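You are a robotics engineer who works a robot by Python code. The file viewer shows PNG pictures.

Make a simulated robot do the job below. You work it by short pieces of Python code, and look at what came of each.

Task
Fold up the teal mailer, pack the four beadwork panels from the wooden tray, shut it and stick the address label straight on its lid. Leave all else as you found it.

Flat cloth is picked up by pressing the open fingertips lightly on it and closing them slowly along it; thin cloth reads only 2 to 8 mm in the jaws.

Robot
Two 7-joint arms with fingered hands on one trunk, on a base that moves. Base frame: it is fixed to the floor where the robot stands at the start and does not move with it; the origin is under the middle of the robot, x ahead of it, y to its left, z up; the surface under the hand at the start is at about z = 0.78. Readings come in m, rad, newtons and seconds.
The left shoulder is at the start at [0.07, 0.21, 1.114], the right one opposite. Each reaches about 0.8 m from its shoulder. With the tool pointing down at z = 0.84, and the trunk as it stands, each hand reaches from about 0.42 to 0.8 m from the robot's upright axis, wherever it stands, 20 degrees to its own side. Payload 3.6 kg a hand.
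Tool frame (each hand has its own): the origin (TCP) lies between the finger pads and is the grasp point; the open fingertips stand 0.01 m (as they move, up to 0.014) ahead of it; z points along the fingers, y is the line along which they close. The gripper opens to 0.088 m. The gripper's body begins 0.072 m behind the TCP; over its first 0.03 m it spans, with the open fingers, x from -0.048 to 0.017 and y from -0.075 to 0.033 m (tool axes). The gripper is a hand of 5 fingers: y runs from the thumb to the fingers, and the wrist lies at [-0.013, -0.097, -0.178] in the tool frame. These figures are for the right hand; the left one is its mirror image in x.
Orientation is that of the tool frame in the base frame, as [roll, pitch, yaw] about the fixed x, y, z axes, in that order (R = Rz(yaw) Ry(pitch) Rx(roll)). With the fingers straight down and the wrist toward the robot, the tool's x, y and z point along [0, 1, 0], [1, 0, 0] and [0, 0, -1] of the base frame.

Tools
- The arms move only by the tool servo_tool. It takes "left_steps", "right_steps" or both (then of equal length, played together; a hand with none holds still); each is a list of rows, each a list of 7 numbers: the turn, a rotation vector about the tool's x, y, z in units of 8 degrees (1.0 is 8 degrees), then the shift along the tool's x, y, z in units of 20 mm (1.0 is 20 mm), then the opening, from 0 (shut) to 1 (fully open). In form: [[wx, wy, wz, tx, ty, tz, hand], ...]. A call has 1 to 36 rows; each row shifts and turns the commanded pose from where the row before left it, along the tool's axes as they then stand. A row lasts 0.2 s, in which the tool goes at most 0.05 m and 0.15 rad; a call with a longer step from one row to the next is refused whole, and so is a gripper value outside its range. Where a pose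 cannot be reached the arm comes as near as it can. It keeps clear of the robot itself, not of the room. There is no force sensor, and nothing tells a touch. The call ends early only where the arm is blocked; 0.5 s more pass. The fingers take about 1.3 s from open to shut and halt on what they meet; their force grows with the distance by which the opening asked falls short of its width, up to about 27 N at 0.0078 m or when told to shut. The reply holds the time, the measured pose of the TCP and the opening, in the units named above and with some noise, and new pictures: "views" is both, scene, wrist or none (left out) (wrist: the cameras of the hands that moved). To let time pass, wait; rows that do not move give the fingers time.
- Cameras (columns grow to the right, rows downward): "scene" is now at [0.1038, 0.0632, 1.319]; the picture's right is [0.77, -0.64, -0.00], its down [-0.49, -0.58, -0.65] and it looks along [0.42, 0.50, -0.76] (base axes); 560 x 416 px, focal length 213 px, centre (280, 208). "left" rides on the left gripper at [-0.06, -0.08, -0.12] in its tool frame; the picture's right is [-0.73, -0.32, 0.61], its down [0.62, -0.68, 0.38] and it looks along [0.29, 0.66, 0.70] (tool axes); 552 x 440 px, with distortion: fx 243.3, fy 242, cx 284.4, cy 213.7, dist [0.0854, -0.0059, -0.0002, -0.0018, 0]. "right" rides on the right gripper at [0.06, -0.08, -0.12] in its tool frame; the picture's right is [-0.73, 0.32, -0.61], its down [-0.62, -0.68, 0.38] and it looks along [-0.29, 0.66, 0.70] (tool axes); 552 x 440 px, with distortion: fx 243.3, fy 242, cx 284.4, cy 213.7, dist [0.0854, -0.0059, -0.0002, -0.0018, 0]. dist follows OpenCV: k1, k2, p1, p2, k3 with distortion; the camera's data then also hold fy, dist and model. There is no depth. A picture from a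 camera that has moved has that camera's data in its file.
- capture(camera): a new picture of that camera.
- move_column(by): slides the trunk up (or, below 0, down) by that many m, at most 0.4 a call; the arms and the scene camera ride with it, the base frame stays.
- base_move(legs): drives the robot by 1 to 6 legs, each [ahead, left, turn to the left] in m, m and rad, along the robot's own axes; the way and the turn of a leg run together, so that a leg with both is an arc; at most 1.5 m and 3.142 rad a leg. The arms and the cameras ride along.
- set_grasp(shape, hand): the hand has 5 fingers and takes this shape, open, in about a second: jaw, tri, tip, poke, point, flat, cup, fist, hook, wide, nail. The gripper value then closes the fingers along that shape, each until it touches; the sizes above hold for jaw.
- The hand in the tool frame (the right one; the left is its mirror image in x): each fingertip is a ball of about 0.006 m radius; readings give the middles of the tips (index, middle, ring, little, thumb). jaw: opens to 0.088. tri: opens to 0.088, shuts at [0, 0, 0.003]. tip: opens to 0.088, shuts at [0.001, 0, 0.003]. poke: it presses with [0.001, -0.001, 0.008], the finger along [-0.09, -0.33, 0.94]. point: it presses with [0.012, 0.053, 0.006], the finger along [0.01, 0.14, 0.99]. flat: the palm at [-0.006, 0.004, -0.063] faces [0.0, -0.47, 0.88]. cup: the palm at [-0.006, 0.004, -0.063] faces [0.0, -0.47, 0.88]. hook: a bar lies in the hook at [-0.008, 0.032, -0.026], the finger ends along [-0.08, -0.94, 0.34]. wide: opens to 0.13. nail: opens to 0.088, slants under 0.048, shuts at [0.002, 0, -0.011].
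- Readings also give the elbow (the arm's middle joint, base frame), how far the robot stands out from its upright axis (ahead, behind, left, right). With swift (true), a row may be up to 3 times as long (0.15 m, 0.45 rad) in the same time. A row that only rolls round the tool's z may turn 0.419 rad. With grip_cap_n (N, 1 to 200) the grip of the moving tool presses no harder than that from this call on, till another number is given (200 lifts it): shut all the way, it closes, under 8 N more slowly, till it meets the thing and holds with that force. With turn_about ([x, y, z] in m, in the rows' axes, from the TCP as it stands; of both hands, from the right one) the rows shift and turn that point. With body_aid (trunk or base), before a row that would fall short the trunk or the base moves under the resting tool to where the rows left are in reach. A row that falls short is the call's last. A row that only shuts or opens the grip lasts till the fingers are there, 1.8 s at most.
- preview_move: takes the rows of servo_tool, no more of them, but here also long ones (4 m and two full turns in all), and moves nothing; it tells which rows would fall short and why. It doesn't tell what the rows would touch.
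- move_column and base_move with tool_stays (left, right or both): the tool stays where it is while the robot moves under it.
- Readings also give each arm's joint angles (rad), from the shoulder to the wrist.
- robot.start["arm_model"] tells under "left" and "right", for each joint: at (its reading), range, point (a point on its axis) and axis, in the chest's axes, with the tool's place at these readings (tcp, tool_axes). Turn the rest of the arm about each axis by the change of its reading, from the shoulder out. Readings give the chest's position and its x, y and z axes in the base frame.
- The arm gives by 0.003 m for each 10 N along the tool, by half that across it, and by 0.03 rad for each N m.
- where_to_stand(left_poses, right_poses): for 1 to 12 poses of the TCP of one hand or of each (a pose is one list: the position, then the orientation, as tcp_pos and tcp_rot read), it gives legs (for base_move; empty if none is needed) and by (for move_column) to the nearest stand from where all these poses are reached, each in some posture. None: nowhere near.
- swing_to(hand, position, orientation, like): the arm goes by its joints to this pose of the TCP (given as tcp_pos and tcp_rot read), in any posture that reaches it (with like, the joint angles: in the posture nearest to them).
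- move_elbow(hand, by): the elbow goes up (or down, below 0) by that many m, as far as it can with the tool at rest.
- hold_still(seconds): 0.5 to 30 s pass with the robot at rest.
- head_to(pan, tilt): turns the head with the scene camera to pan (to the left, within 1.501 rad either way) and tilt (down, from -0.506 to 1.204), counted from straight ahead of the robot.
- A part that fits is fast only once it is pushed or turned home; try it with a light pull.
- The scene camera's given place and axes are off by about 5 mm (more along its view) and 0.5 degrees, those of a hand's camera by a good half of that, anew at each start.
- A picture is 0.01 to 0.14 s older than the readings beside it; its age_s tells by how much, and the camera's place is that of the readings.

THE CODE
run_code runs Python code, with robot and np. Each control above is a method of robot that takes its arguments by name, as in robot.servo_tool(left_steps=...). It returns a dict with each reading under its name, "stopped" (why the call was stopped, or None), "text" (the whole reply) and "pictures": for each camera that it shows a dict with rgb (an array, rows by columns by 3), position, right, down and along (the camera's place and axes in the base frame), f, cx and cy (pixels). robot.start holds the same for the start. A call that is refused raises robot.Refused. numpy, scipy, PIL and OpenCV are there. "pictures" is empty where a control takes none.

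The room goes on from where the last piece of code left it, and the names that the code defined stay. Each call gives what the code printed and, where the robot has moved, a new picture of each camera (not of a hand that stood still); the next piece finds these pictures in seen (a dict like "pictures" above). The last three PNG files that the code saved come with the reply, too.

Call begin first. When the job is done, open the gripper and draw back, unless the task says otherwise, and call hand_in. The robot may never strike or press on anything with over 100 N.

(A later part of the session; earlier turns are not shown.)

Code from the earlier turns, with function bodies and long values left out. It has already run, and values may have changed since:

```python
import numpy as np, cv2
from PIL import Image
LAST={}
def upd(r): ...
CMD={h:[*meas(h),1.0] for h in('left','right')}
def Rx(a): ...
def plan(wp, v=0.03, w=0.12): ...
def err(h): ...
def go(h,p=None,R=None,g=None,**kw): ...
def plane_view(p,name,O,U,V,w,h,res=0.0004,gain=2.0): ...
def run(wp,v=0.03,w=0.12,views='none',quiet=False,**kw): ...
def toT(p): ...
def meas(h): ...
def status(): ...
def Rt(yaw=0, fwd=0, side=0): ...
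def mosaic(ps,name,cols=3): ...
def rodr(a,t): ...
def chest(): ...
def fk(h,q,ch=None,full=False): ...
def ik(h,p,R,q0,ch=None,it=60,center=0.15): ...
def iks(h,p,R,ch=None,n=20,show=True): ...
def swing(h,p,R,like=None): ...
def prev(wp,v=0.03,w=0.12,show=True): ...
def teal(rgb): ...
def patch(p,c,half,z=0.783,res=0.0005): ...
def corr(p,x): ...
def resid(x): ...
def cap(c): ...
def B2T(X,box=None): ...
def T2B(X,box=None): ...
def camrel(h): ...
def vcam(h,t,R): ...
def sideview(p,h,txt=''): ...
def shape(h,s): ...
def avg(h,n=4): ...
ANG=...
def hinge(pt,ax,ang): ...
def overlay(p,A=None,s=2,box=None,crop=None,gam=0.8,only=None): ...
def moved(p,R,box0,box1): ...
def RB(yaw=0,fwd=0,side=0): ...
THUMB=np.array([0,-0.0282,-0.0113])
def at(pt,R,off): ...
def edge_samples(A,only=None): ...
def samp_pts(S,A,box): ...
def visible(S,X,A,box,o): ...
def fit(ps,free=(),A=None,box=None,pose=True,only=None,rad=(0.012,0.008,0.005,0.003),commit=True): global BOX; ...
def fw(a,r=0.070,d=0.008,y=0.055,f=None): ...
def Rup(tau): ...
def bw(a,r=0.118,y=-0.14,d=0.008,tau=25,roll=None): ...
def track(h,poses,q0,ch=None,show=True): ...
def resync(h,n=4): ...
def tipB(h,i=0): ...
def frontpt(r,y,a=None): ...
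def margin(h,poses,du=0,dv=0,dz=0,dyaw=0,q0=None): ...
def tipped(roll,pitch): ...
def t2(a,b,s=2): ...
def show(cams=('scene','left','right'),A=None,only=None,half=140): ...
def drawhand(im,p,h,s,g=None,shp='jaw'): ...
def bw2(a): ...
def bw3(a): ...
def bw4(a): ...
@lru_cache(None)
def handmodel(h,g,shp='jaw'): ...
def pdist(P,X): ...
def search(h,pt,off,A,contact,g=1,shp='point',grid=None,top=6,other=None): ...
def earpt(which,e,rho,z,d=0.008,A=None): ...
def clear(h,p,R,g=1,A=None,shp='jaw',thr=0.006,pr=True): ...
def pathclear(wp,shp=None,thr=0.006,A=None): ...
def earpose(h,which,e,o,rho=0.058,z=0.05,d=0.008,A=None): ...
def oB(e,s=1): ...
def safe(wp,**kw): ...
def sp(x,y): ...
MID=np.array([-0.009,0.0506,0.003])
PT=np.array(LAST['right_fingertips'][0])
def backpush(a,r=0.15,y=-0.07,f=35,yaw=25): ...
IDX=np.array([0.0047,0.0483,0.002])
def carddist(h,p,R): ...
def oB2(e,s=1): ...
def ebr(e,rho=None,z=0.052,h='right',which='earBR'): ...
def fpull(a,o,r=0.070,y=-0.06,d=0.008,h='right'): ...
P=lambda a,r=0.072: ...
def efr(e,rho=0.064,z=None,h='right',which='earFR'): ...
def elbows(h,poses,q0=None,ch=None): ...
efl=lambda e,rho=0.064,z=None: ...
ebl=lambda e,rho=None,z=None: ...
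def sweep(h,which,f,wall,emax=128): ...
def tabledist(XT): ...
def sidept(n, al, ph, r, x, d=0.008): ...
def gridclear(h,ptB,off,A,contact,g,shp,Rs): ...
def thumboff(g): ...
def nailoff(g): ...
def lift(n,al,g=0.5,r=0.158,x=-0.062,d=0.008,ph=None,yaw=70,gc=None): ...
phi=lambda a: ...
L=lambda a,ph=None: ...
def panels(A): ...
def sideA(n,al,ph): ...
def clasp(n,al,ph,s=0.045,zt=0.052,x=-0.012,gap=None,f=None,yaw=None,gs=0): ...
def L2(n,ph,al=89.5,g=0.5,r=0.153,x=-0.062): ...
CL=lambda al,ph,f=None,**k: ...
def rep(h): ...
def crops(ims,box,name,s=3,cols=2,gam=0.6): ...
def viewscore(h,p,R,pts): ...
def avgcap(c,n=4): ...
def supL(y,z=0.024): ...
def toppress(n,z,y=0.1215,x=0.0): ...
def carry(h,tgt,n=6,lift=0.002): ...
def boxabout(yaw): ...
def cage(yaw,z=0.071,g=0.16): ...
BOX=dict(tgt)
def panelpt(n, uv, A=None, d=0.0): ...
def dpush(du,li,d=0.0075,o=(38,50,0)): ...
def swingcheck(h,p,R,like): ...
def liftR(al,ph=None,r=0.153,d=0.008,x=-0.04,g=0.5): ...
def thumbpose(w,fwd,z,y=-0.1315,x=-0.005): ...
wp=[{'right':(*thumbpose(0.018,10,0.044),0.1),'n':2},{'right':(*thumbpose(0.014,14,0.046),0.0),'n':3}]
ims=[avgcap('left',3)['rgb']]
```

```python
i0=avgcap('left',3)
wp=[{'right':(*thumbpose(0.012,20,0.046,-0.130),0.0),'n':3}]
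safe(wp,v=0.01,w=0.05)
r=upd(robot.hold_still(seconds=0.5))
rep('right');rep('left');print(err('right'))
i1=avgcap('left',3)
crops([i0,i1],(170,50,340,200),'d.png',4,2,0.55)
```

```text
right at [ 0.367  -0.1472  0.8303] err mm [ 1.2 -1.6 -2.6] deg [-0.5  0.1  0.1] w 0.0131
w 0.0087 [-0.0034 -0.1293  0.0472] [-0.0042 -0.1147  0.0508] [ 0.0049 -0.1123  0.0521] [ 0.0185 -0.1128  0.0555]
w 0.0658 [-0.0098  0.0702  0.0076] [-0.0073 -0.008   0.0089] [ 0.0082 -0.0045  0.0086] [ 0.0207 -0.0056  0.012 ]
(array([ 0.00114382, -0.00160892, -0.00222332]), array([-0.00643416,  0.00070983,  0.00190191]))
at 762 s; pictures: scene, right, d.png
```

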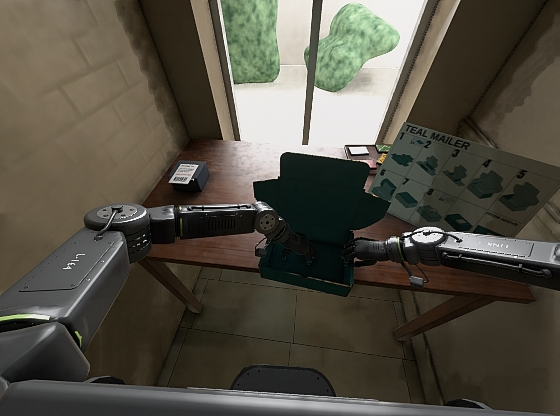

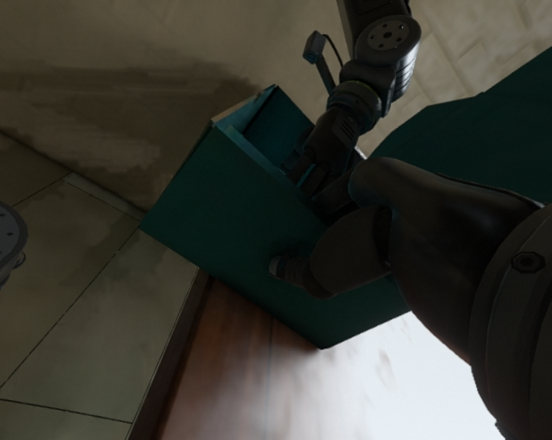

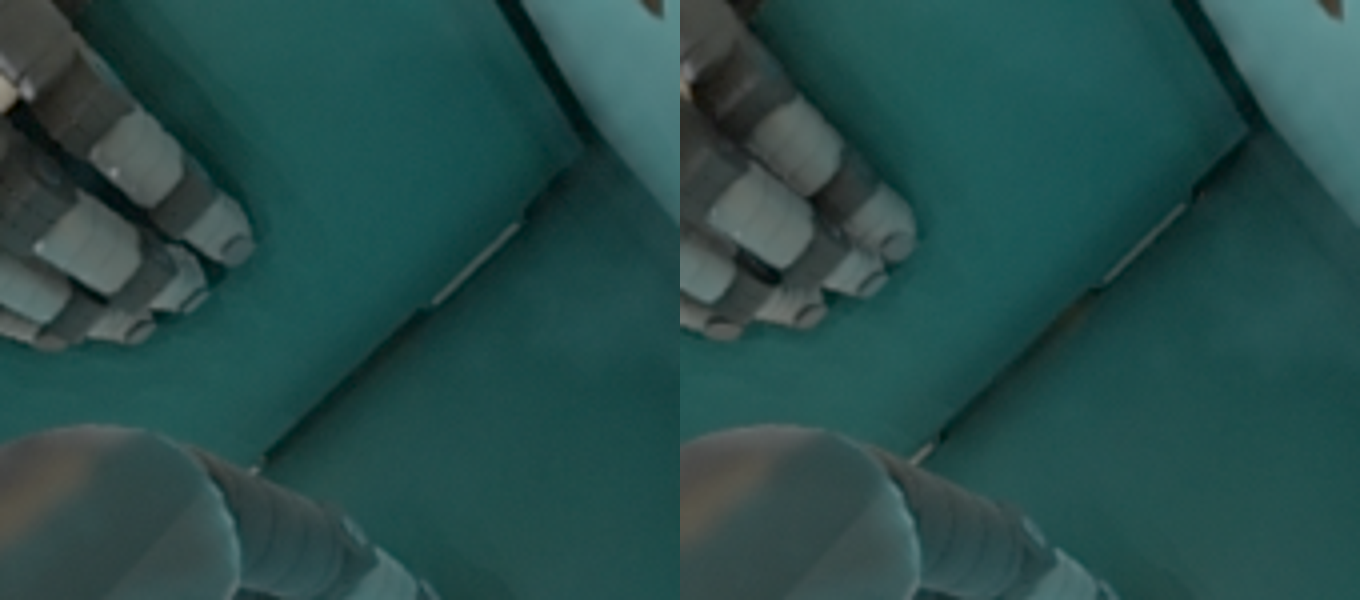

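```python
wp=[{'right':(*thumbpose(0.009,14,0.046,-0.130),0.0),'n':3},{'right':(*thumbpose(0.009,8,0.044,-0.130),0.0),'n':3}]
safe(wp,v=0.01,w=0.05)
r=upd(robot.hold_still(seconds=0.5))
rep('right');rep('left');print(err('right'))
i2=avgcap('left',3)
crops([i1,i2],(170,50,340,200),'d.png',4,2,0.55)
```

```text
right at [ 0.3669 -0.1458  0.8298] err mm [1.2 0.1 1.4] deg [ 0.3 -0.1  0.2] w 0.0087
w 0.0087 [-0.005  -0.1281  0.0458] [-0.0098 -0.113   0.0489] [ 0.0046 -0.1107  0.0494] [ 0.0182 -0.1106  0.0529]
w 0.0659 [-0.0072  0.0699  0.0079] [-0.0067 -0.0072  0.0076] [ 0.0089 -0.0038  0.0073] [ 0.0213 -0.0049  0.0108]
(array([1.07940486e-03, 8.80536129e-05, 1.36787823e-03]), array([ 0.00482825, -0.00153373,  0.00390439]))
at 764 s; pictures: scene, right, d.png
```

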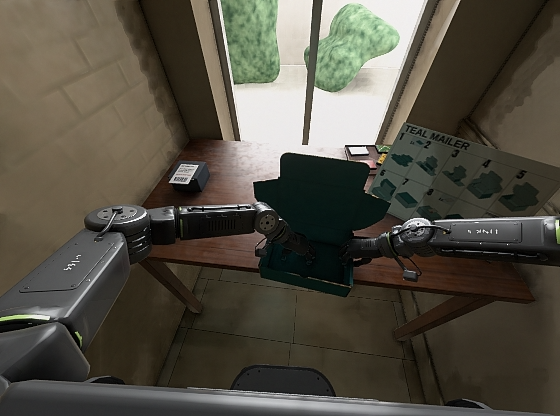

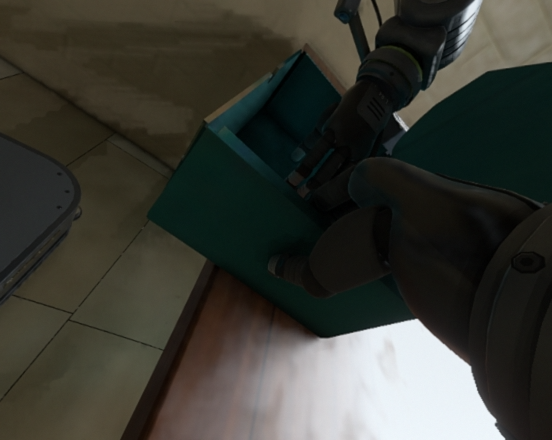

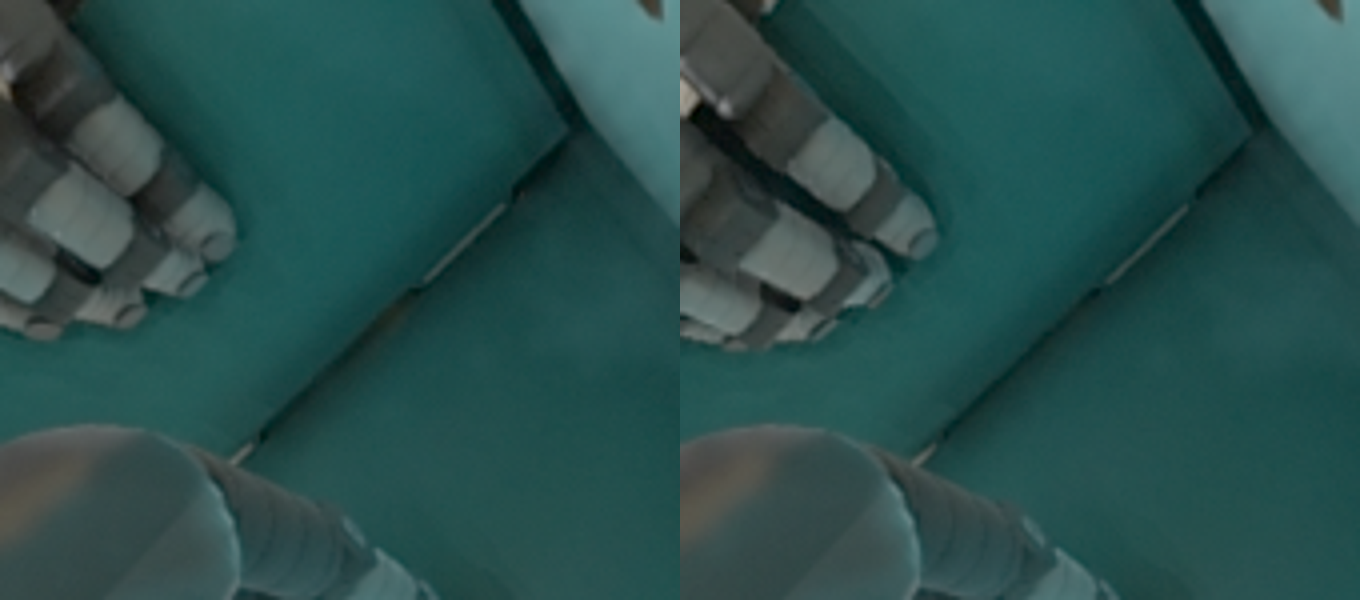

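```python
p,R,g=CMD['right']
wp=[{'right':(p,R,0.15),'n':3},{'right':(p,R,0.4),'n':3}]
safe(wp)
r=upd(robot.hold_still(seconds=0.8))
rep('right');rep('left')
i3=avgcap('left',3)
p,R,g=CMD['right']
safe([{'right':(p+[0,0,0.07],R,0.4)}],v=0.02)
i4=avgcap('left',3)
crops([i2,i3,i4],(170,50,340,200),'d.png',3,3,0.55)
ANG.update(sideA('R',89,178))
ps=[cap('scene'),cap('right'),cap('left')]
fit(ps,[])
show(['right','left'])
```

```text
right at [ 0.3671 -0.1462  0.8281] err mm [ 1.3 -0.3 -0.3] deg [0.1 0.1 0.1] w 0.035
w 0.035 [-0.0035 -0.1434  0.0417] [-0.0082 -0.0973  0.0486] [ 0.006  -0.0966  0.0478] [ 0.0196 -0.0964  0.0515]
w 0.0659 [-0.0073  0.0702  0.0079] [-0.0053 -0.0069  0.0071] [ 0.0089 -0.0035  0.0073] [ 0.0214 -0.0046  0.0108]
right at [ 0.3657 -0.1462  0.8987] err mm [-0.  -0.3  0.3] deg [ 0.1  0.1 -0.1] w 0.035
fit [ 0.3853 -0.0268] -6.44 {} n [194, 139, 73] med 0.58
at 769 s; pictures: scene, right, d.png, a.png, b.png
```

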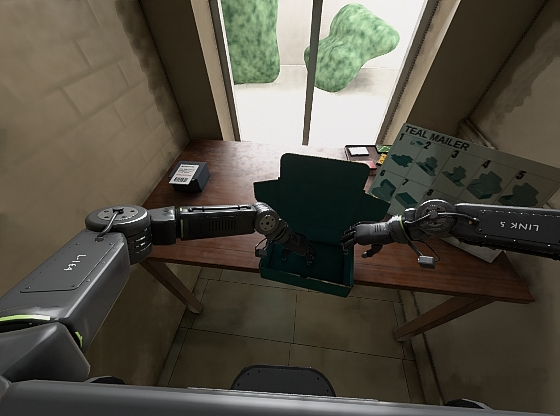

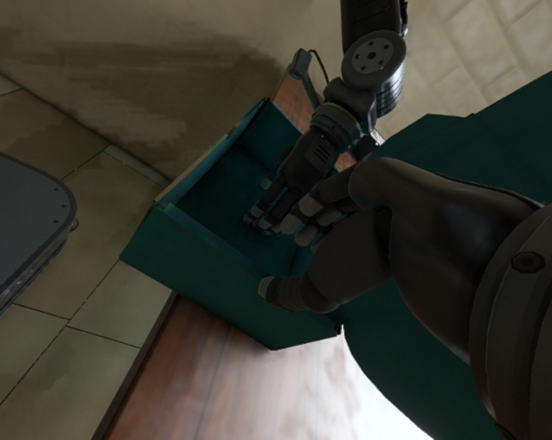

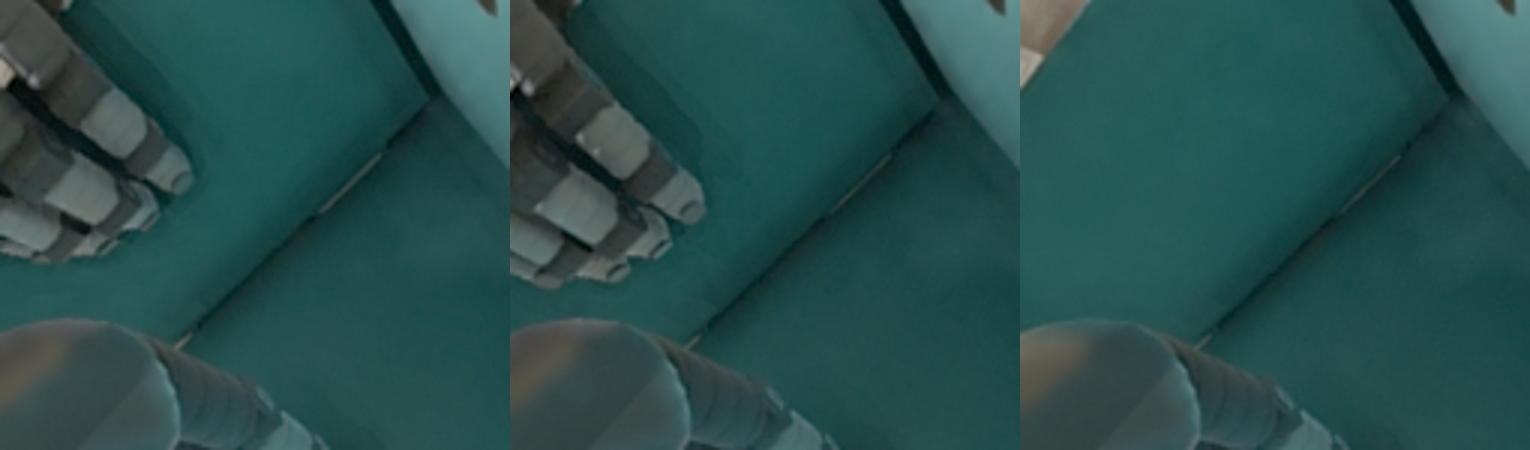

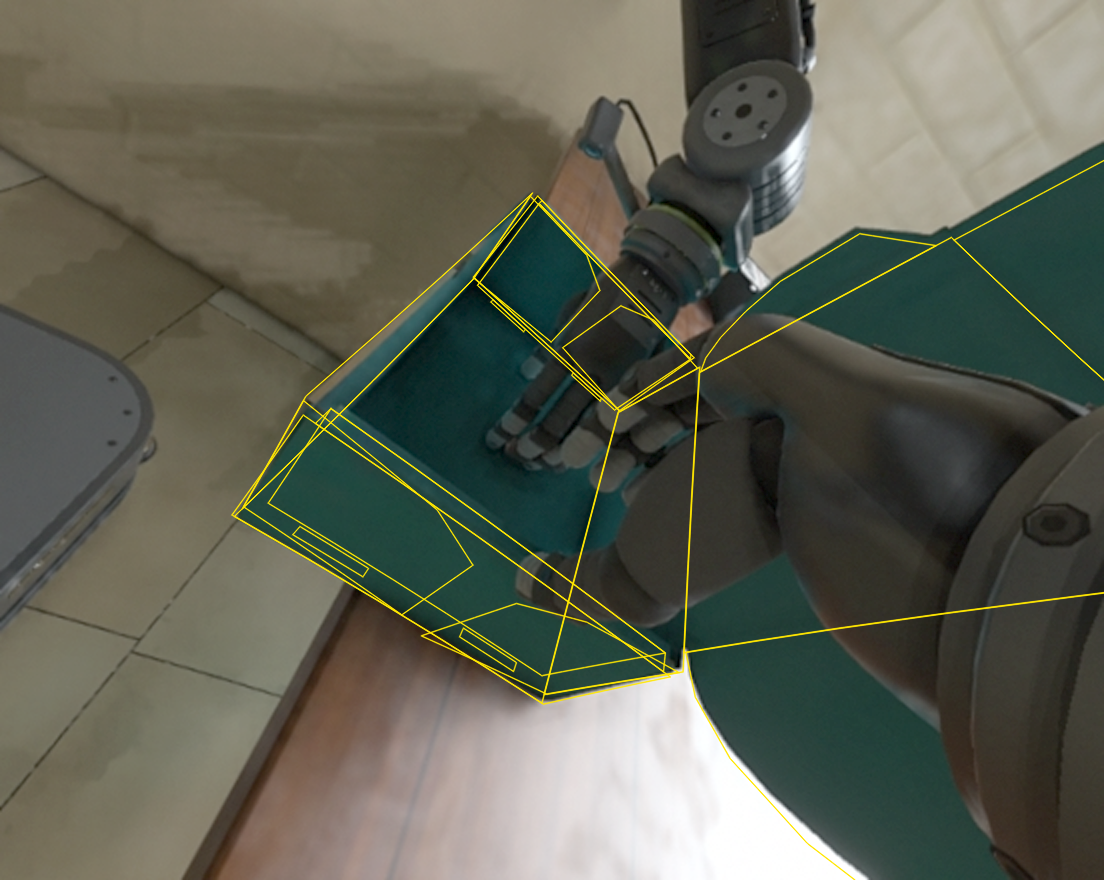

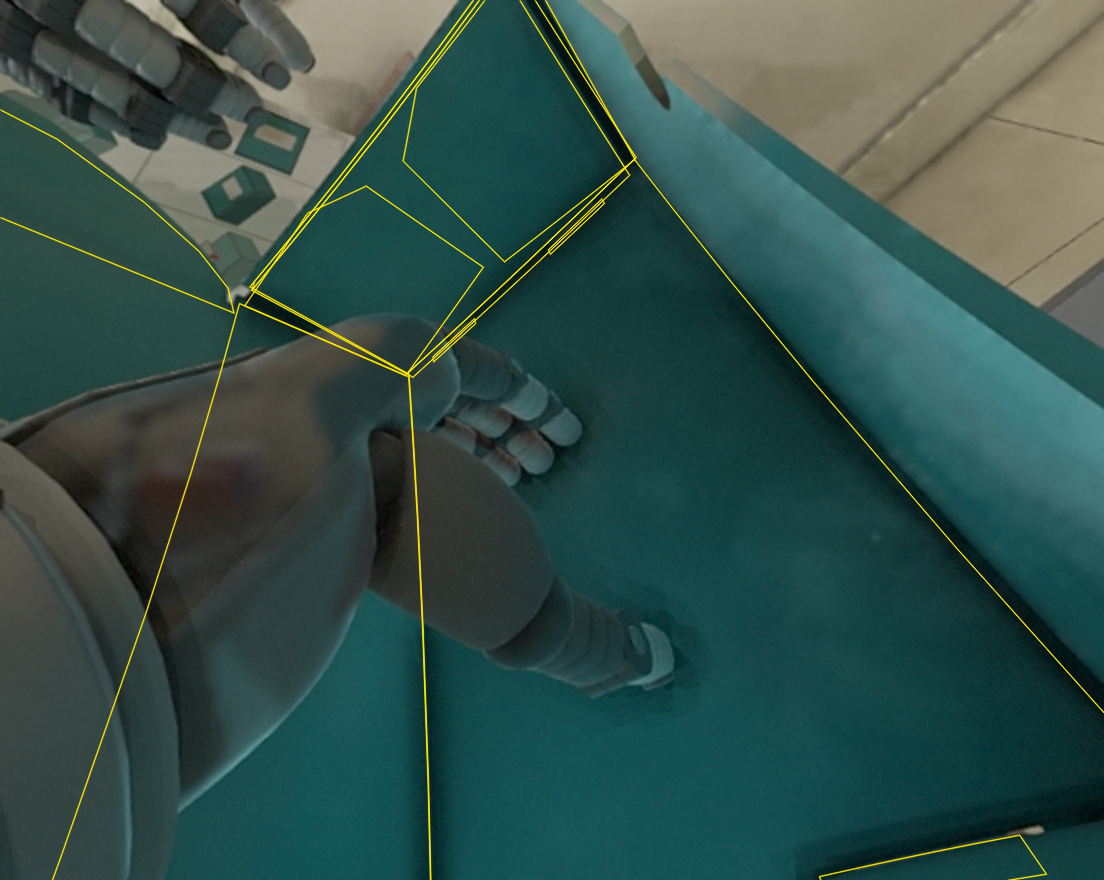

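```python
iL=avgcap('left',4)
p,R,g=CMD['left']
pL=B2T([-0.02,0.05,0.13]);pL2=B2T([-0.03,0.22,0.16])
wp=[{'left':(p+[0,0,0.02],R,g),'v':0.01},{'left':(pL,R,g)},{'left':(pL2,RB(-70,15),g)}]
pathclear(wp)
safe(wp)
pr,Rr,gr=CMD['right']
wp=[{'right':(B2T([-0.012,-0.033,0.13]),RB(84,-1),0.75)},{'right':(B2T([-0.012,-0.033,0.02]),RB(84,-1),0.75)}]
pathclear(wp)
safe(wp)
iR=avgcap('right',4)
a=Image.fromarray((255*(iL['rgb']/255.)**0.5).astype('uint8')).crop((330,330,552,440)).resize((1332,660),Image.BICUBIC)
b=Image.fromarray((255*(iR['rgb'][:,::-1]/255.)**0.5).astype('uint8')).crop((330,330,552,440)).resize((1332,660),Image.BICUBIC)
Image.fromarray(np.vstack([np.array(a),np.array(b)])).save('d.png')
Image.fromarray((255*(iR['rgb']/255.)**0.5).astype('uint8')).resize((1104,880),Image.BICUBIC).save('e.png')
```

```text
left 22 {'middle-base': (2, 0), 'index-base': (3, 0), 'thumb-base': (4, 0), 'ring-base': (5, 0), 'middle-table': (5, 0)}
left at [0.3812 0.1967 0.9407] err mm [1.  1.6 0.7] deg [-0.1 -0.1 -0.2] w 0.0681
right 14 {}
right at [ 0.371  -0.0576  0.7995] err mm [ 1.3  0.7 -0.5] deg [-0.1 -0.3 -0.2] w 0.0657
at 777 s; pictures: scene, right, left, d.png, e.png
```

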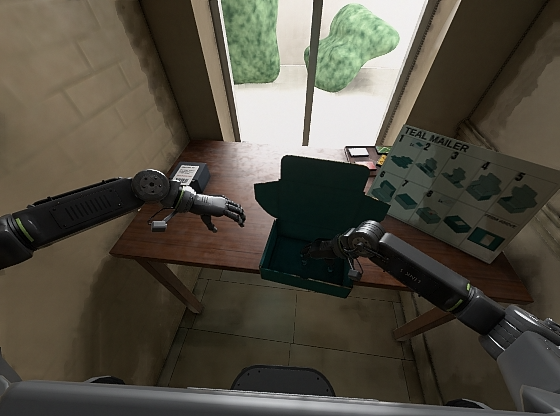

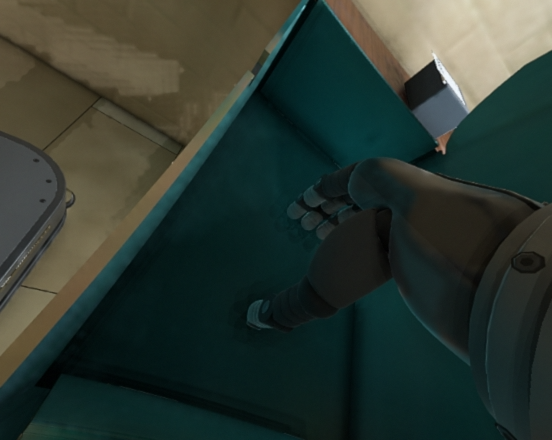

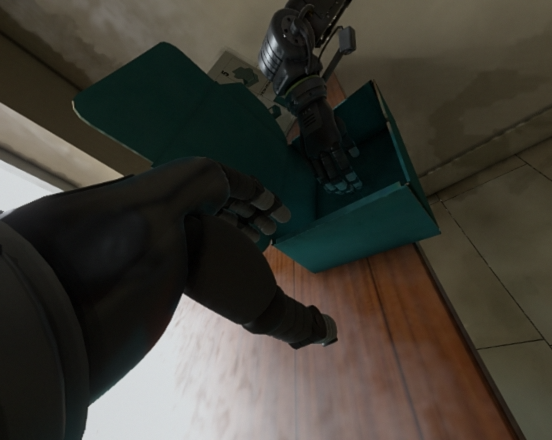

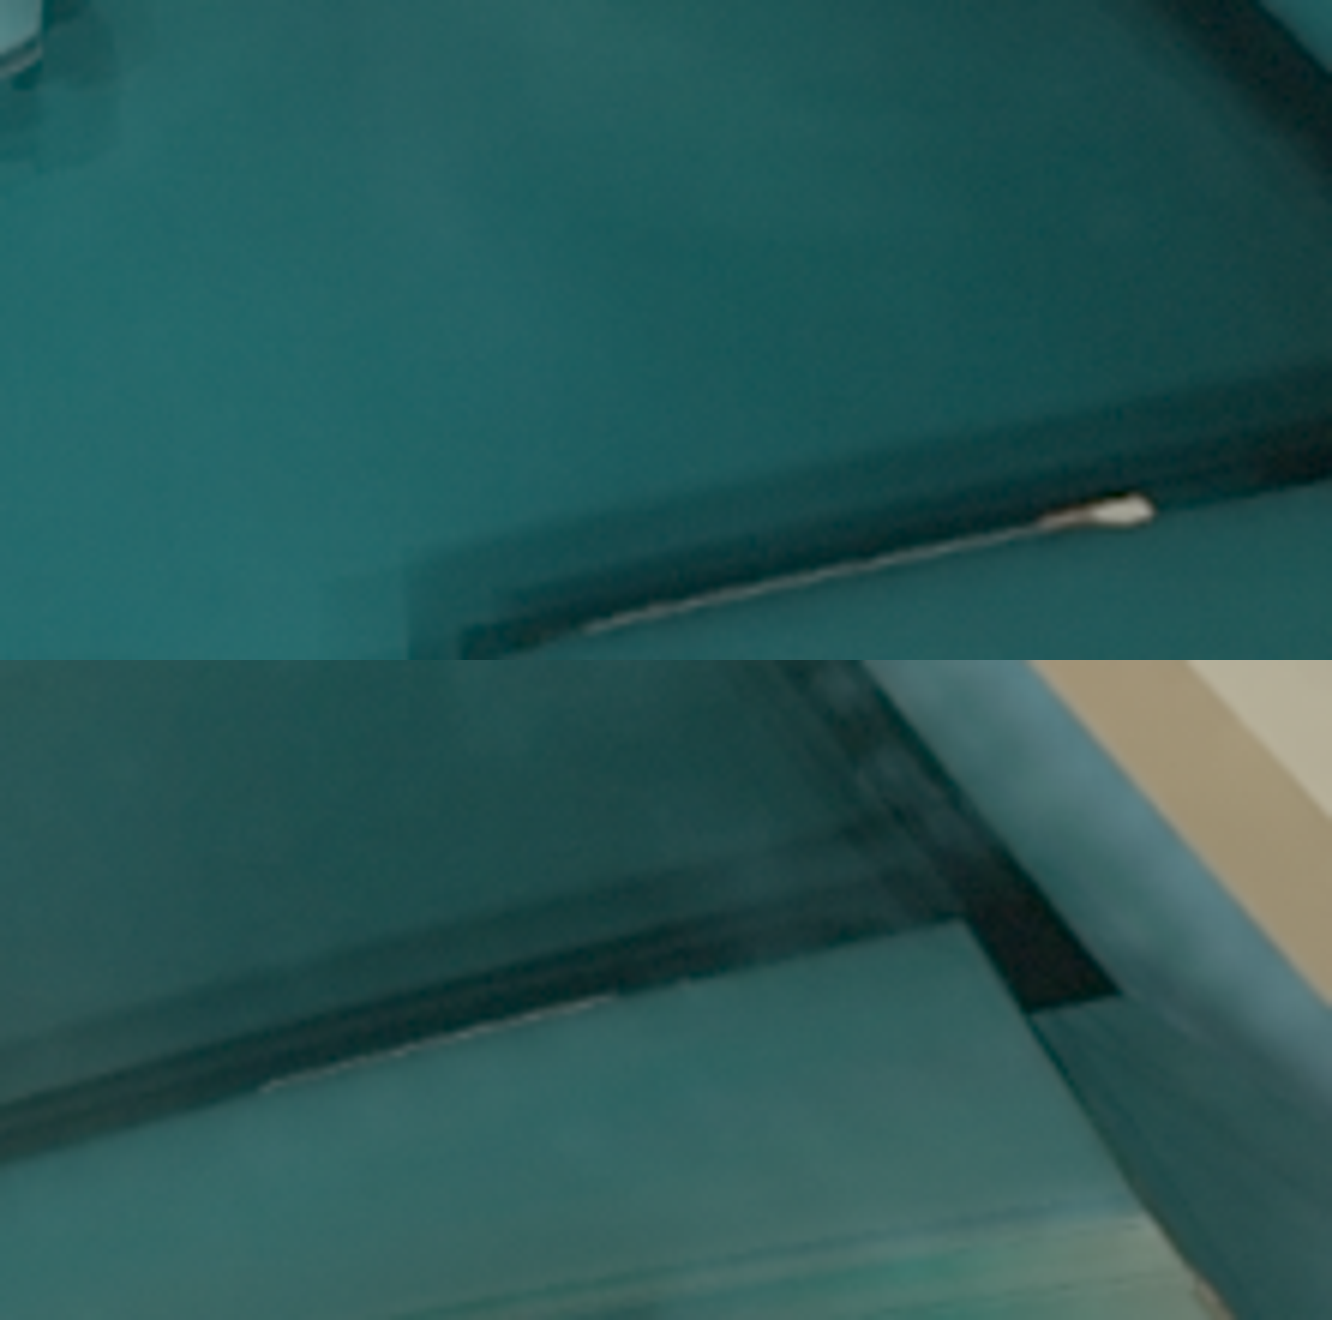

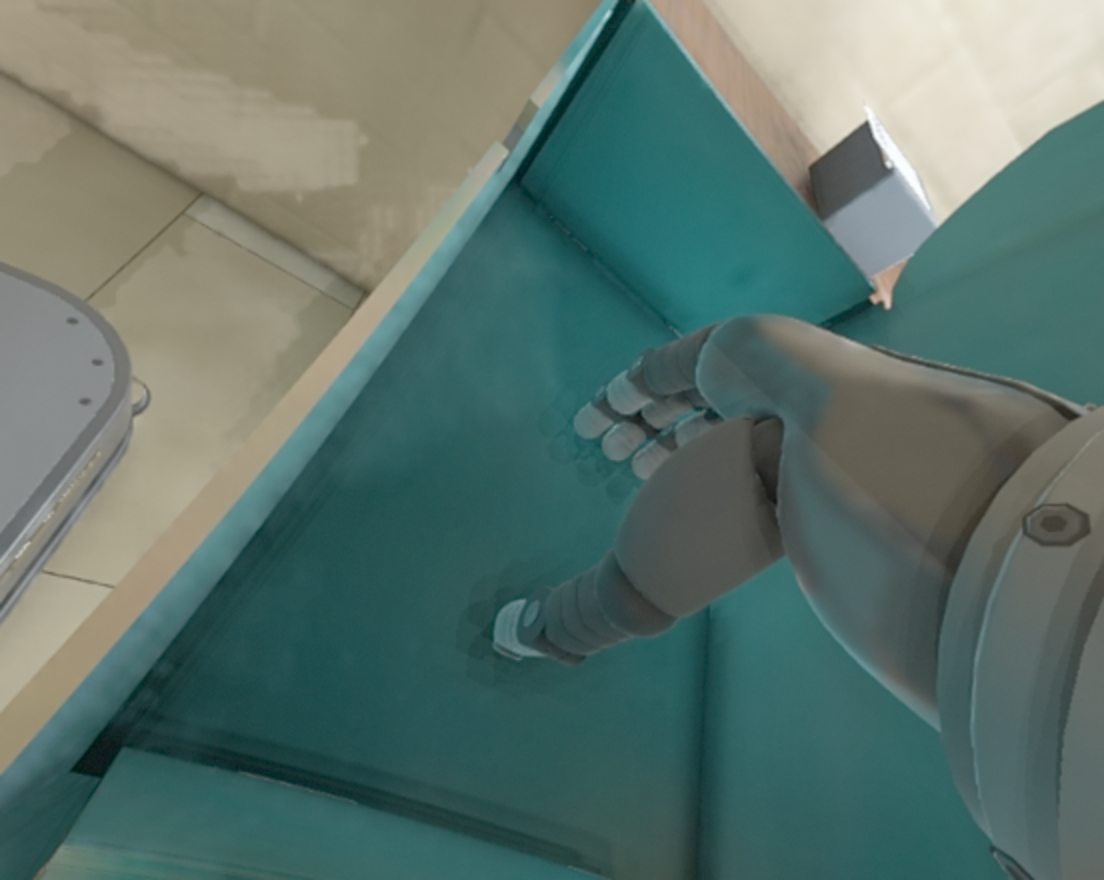

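```python
print(MID,THUMB,IDX,PT)
wp=[{'right':(B2T([-0.012,-0.033,0.13]),RB(84,-1),0.75)},{'right':(B2T([-0.012,-0.20,0.14]),RB(90,30),0.3)}]
pathclear(wp); safe(wp)
shape('left','wide')
print(LAST['left_fingertips'])
ps=[cap('scene'),cap('right'),cap('left')]
fit(ps,[])
Rl=RB(-90,1)
for y in (-0.029,-0.04,-0.046): clear('left',B2T([-0.004,y,0.004]),Rl,1,None,'wide',0.008)
```

```text
[-0.009   0.0506  0.003 ] [ 0.     -0.0282 -0.0113] [0.0047 0.0483 0.002 ] [ 0.0112  0.0551 -0.0012]
right 20 {}
right at [ 0.3502 -0.225   0.9201] err mm [-0.7 -0.7  0.1] deg [ 0.1  0.  -0.1] w 0.0272
[[-0.0051, 0.0697, -0.0124], [0.0101, 0.0681, -0.0085], [0.0228, 0.0682, -0.0117], [0.0381, 0.0623, -0.0271], [0.0013, -0.0701, -0.011]]
fit [ 0.3848 -0.0281] -6.33 {} n [288, 164, 177] med 0.57
    {'thumb-base': 3, 'middle-base': 5, 'index-base': 6, 'thumb-table': 6, 'ring-base': 8}
    {'middle-inR': -2, 'index-inR': -2, 'ring-inR': -1, 'little-inR': 0, 'thumb-base': 3, 'middle-base': 5, 'index-base': 6, 'thumb-table': 6, 'ring-base': 8}
    {'ring-inR': -7, 'middle-inR': -7, 'index-inR': -7, 'little-inR': -6, 'ring-sideR': 2, 'middle-sideR': 2, 'index-sideR': 2, 'thumb-base': 3, 'little-sideR': 3, 'middle-base': 5, 'index-earFR': 5, 'index-base': 6, 'little-earBR': 6, 'thumb-table': 6, 'ring-base': 8, 'ring-earBR': 8}
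at 781 s; pictures: scene, right, left
```

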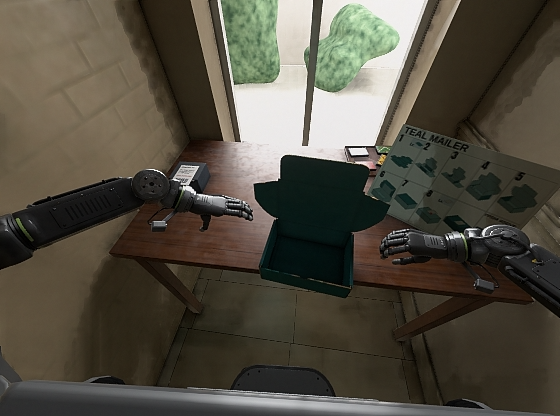

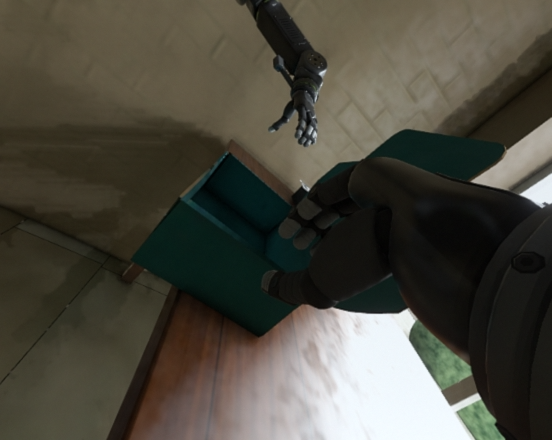

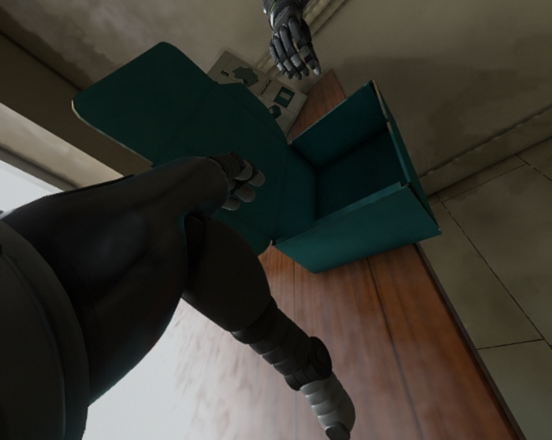

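```python
Rs=RB(90,46)
def supR(y,z=0.024,x=0.0): return at(B2T([x+0.009,y,z]),Rs,np.array([-0.009,0.0086,0.003])),Rs,0.06
Rl=RB(-90,1)
def inL(y,z=0.004): return B2T([0.0,y,z]),Rl,1.0
wp=[{'left':(B2T([-0.01,0.10,0.15]),Rl,1),'right':supR(-0.18,0.08)},{'left':(B2T([-0.005,-0.015,0.13]),Rl,1),'right':supR(-0.15,0.035)},{'left':inL(-0.02,0.03),'right':supR(-0.137)},{'left':inL(-0.031),'right':supR(-0.134),'v':0.01}]
pathclear(wp)
safe(wp)
rep('left');rep('right')
j0=avgcap('left',3)
show(['scene','left','right'])
```

```text
left 27 {'thumb-base': (3, 26), 'middle-base': (5, 26), 'index-base': (6, 26)}
right 27 {'middle-earBR': (-5, 26), 'ring-earBR': (-1, 26), 'index-earFR': (0, 26), 'middle-sideR': (2, 26), 'index-sideR': (2, 26), 'ring-sideR': (4, 26), 'index-earBR': (5, 24), 'thumb-table': (6, 23)}
left at [ 0.3838 -0.0582  0.785 ] err mm [2.5 0.7 1. ] deg [-0.2  0.1 -0.1] w 0.1301
right at [ 0.3698 -0.1701  0.7998] err mm [ 0.7 -0.7 -0.1] deg [-0.1  0.  -0. ] w 0.0058
w 0.1301 [0.0026 0.0409 0.0169] [-0.0029 -0.0996  0.0198] [ 0.0121 -0.1006  0.0167] [ 0.0254 -0.1006  0.021 ]
w 0.0058 [ 0.0005 -0.1476  0.0121] [-0.0046 -0.1346  0.0236] [ 0.0099 -0.1348  0.0232] [ 0.0237 -0.1364  0.026 ]
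at 785 s; pictures: scene, right, left, a.png, b.png, c.png
```

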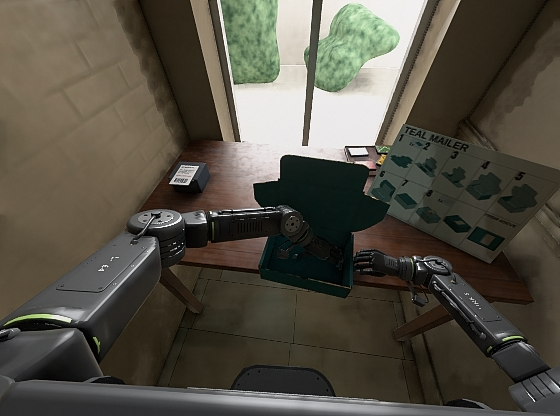

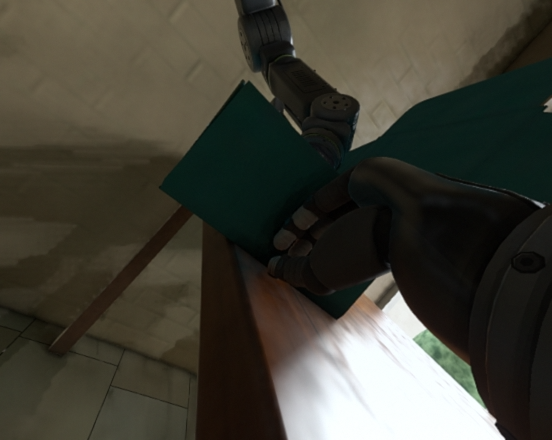

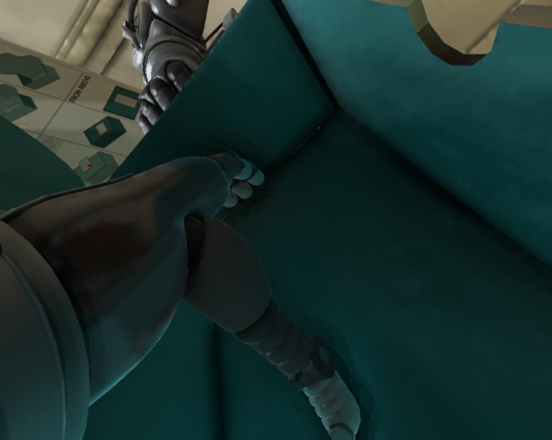

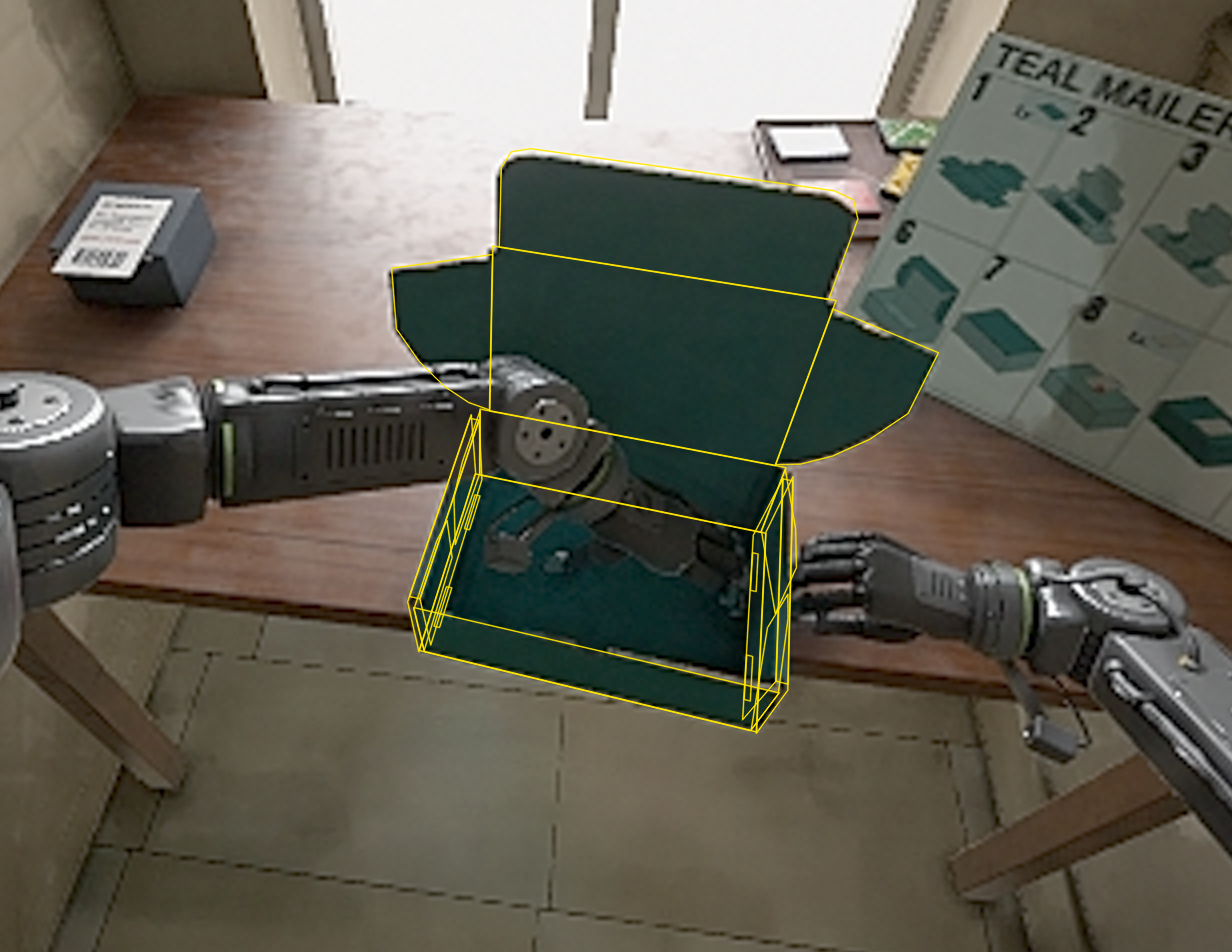

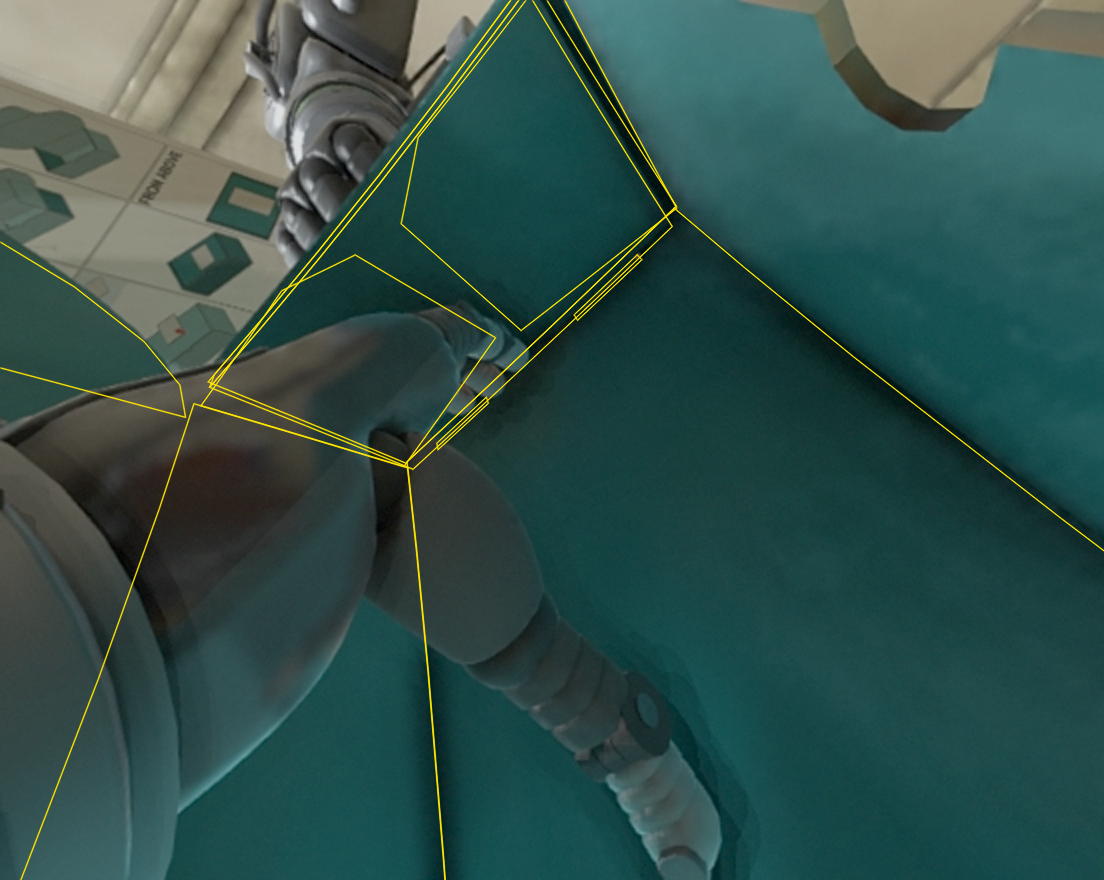

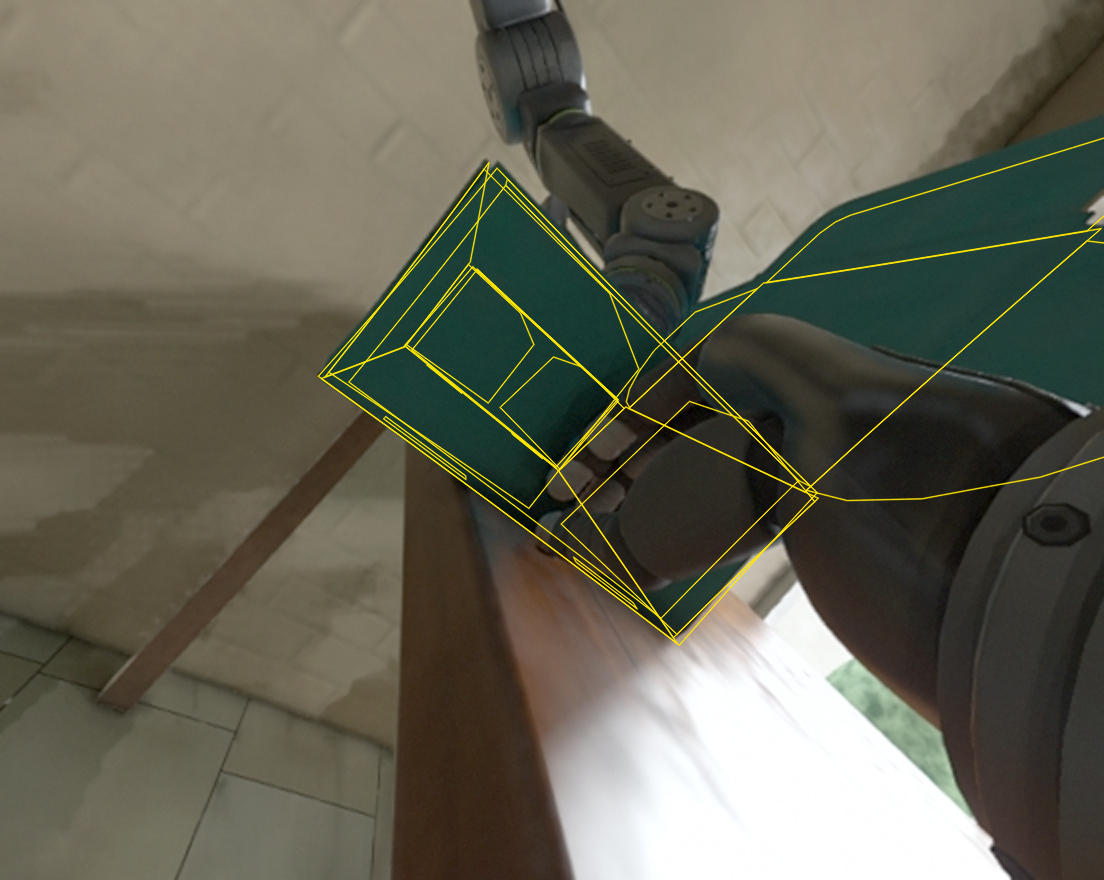

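```python
def st():
    rep('left');rep('right');print('errL',np.round(err('left')[0]*1000,1),'errR',np.round(err('right')[0]*1000,1))
safe([{'left':inL(-0.039),'right':supR(-0.130),'n':4}],v=0.005,quiet=True);st();j1=avgcap('left',3)
safe([{'left':inL(-0.046),'right':supR(-0.126),'n':4}],v=0.005,quiet=True);st();j2=avgcap('left',3)
crops([j0,j1,j2],(250,85,360,195),'d.png',5,3,0.5)
```

```text
w 0.1297 [0.0012 0.0346 0.0164] [-0.0039 -0.106   0.0198] [ 0.0109 -0.105   0.0167] [ 0.0244 -0.1069  0.0209]
w 0.0058 [ 0.0014 -0.1445  0.0126] [-0.0037 -0.1315  0.0241] [ 0.011  -0.1326  0.0231] [ 0.0246 -0.1334  0.0265]
errL [1.5 2.4 0.7] errR [ 1.5 -1.8  0.4]
w 0.1292 [0.0015 0.0315 0.0159] [-0.003  -0.109   0.0213] [ 0.0115 -0.107   0.0169] [ 0.0253 -0.1099  0.0225]
w 0.0058 [ 0.0017 -0.1411  0.0123] [-0.0028 -0.1293  0.0249] [ 0.0097 -0.1346  0.0237] [ 0.0245 -0.1311  0.0278]
errL [2.5 6.1 1.2] errR [ 1.2 -3.3  1.6]
at 788 s; pictures: scene, right, left, d.png
```

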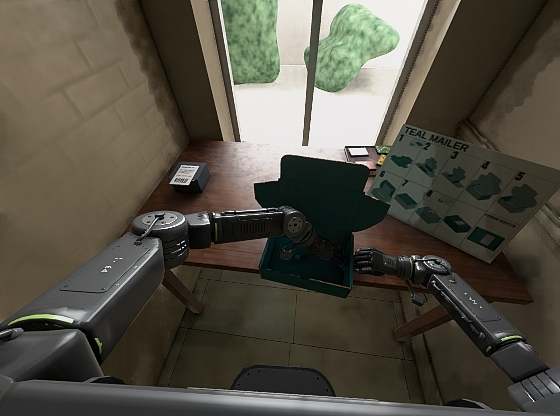

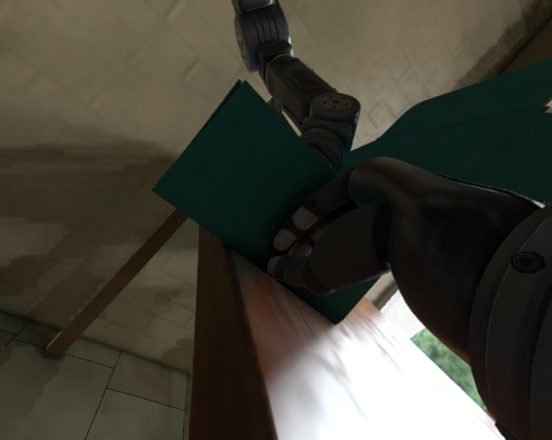

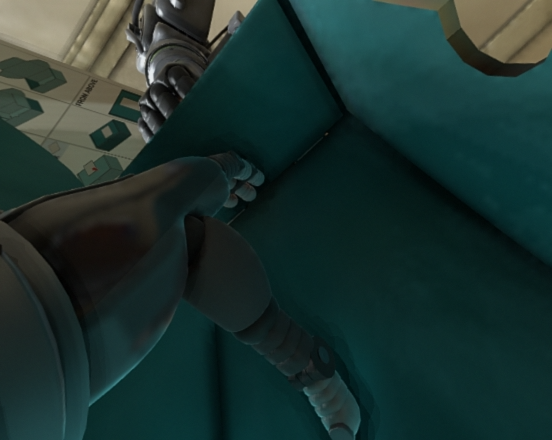

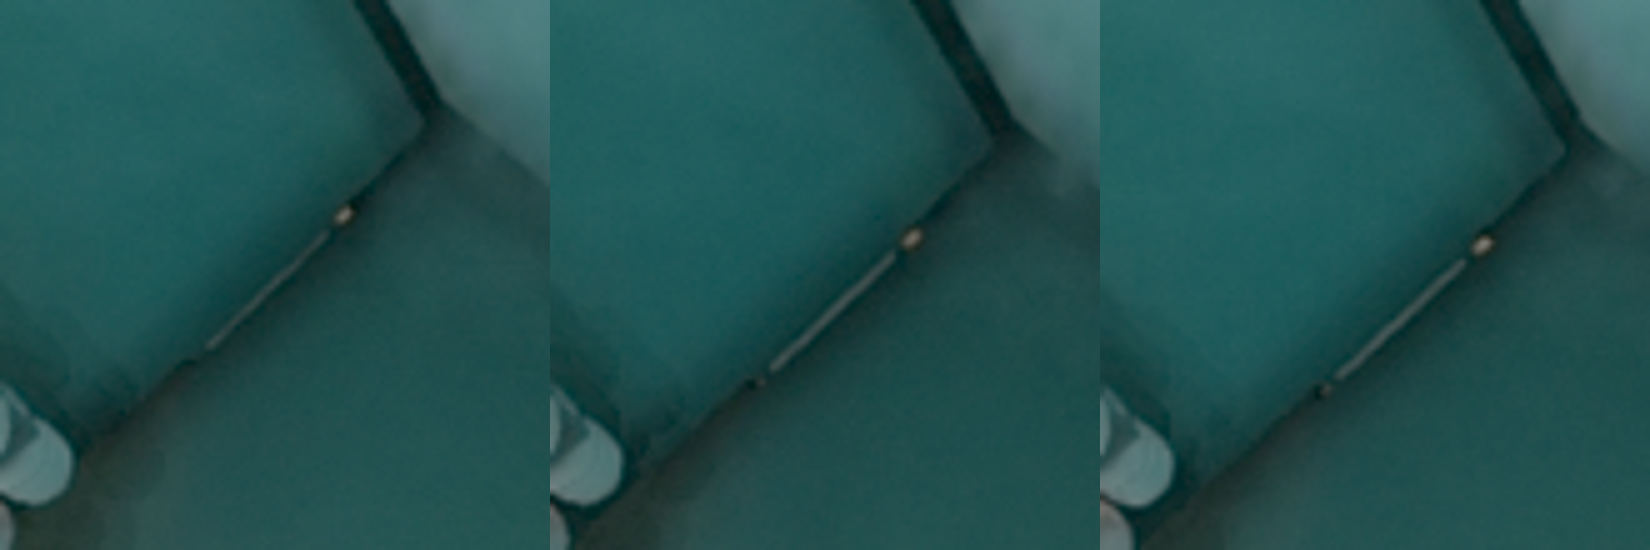

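```python
safe([{'left':inL(-0.045,0.0005),'right':supR(-0.127,0.022),'n':4}],v=0.005,quiet=True);st();j3=avgcap('left',3)
safe([{'left':inL(-0.038,0.001),'right':supR(-0.131,0.023),'n':4},{'left':inL(-0.031,0.004),'right':supR(-0.135),'n':3}],v=0.005,quiet=True);st();j4=avgcap('left',3)
crops([j0,j3,j4],(250,85,360,195),'d.png',5,3,0.5)
crops([j0,j3,j4],(190,170,280,250),'e.png',5,3,0.5)
```

```text
w 0.1298 [0.0014 0.0335 0.013 ] [-0.0031 -0.107   0.0194] [ 0.0128 -0.1081  0.0169] [ 0.0245 -0.1091  0.0209]
w 0.0053 [ 0.0016 -0.1445  0.0115] [-0.0037 -0.1321  0.0241] [ 0.0096 -0.1339  0.0233] [ 0.0244 -0.1345  0.027 ]
errL [2.6 7.  2.3] errR [ 0.8 -5.7  2.8]
w 0.1299 [-0.0002  0.0418  0.0173] [-0.0054 -0.0988  0.0205] [ 0.0081 -0.1037  0.0209] [ 0.0238 -0.0997  0.0225]
w 0.0069 [ 0.0011 -0.1474  0.0117] [-0.0042 -0.1349  0.0243] [ 0.0106 -0.1291  0.029 ] [ 0.0239 -0.1371  0.0271]
errL [0.  1.8 1.5] errR [ 1.  -0.4  1. ]
at 791 s; pictures: scene, right, left, d.png, e.png
```

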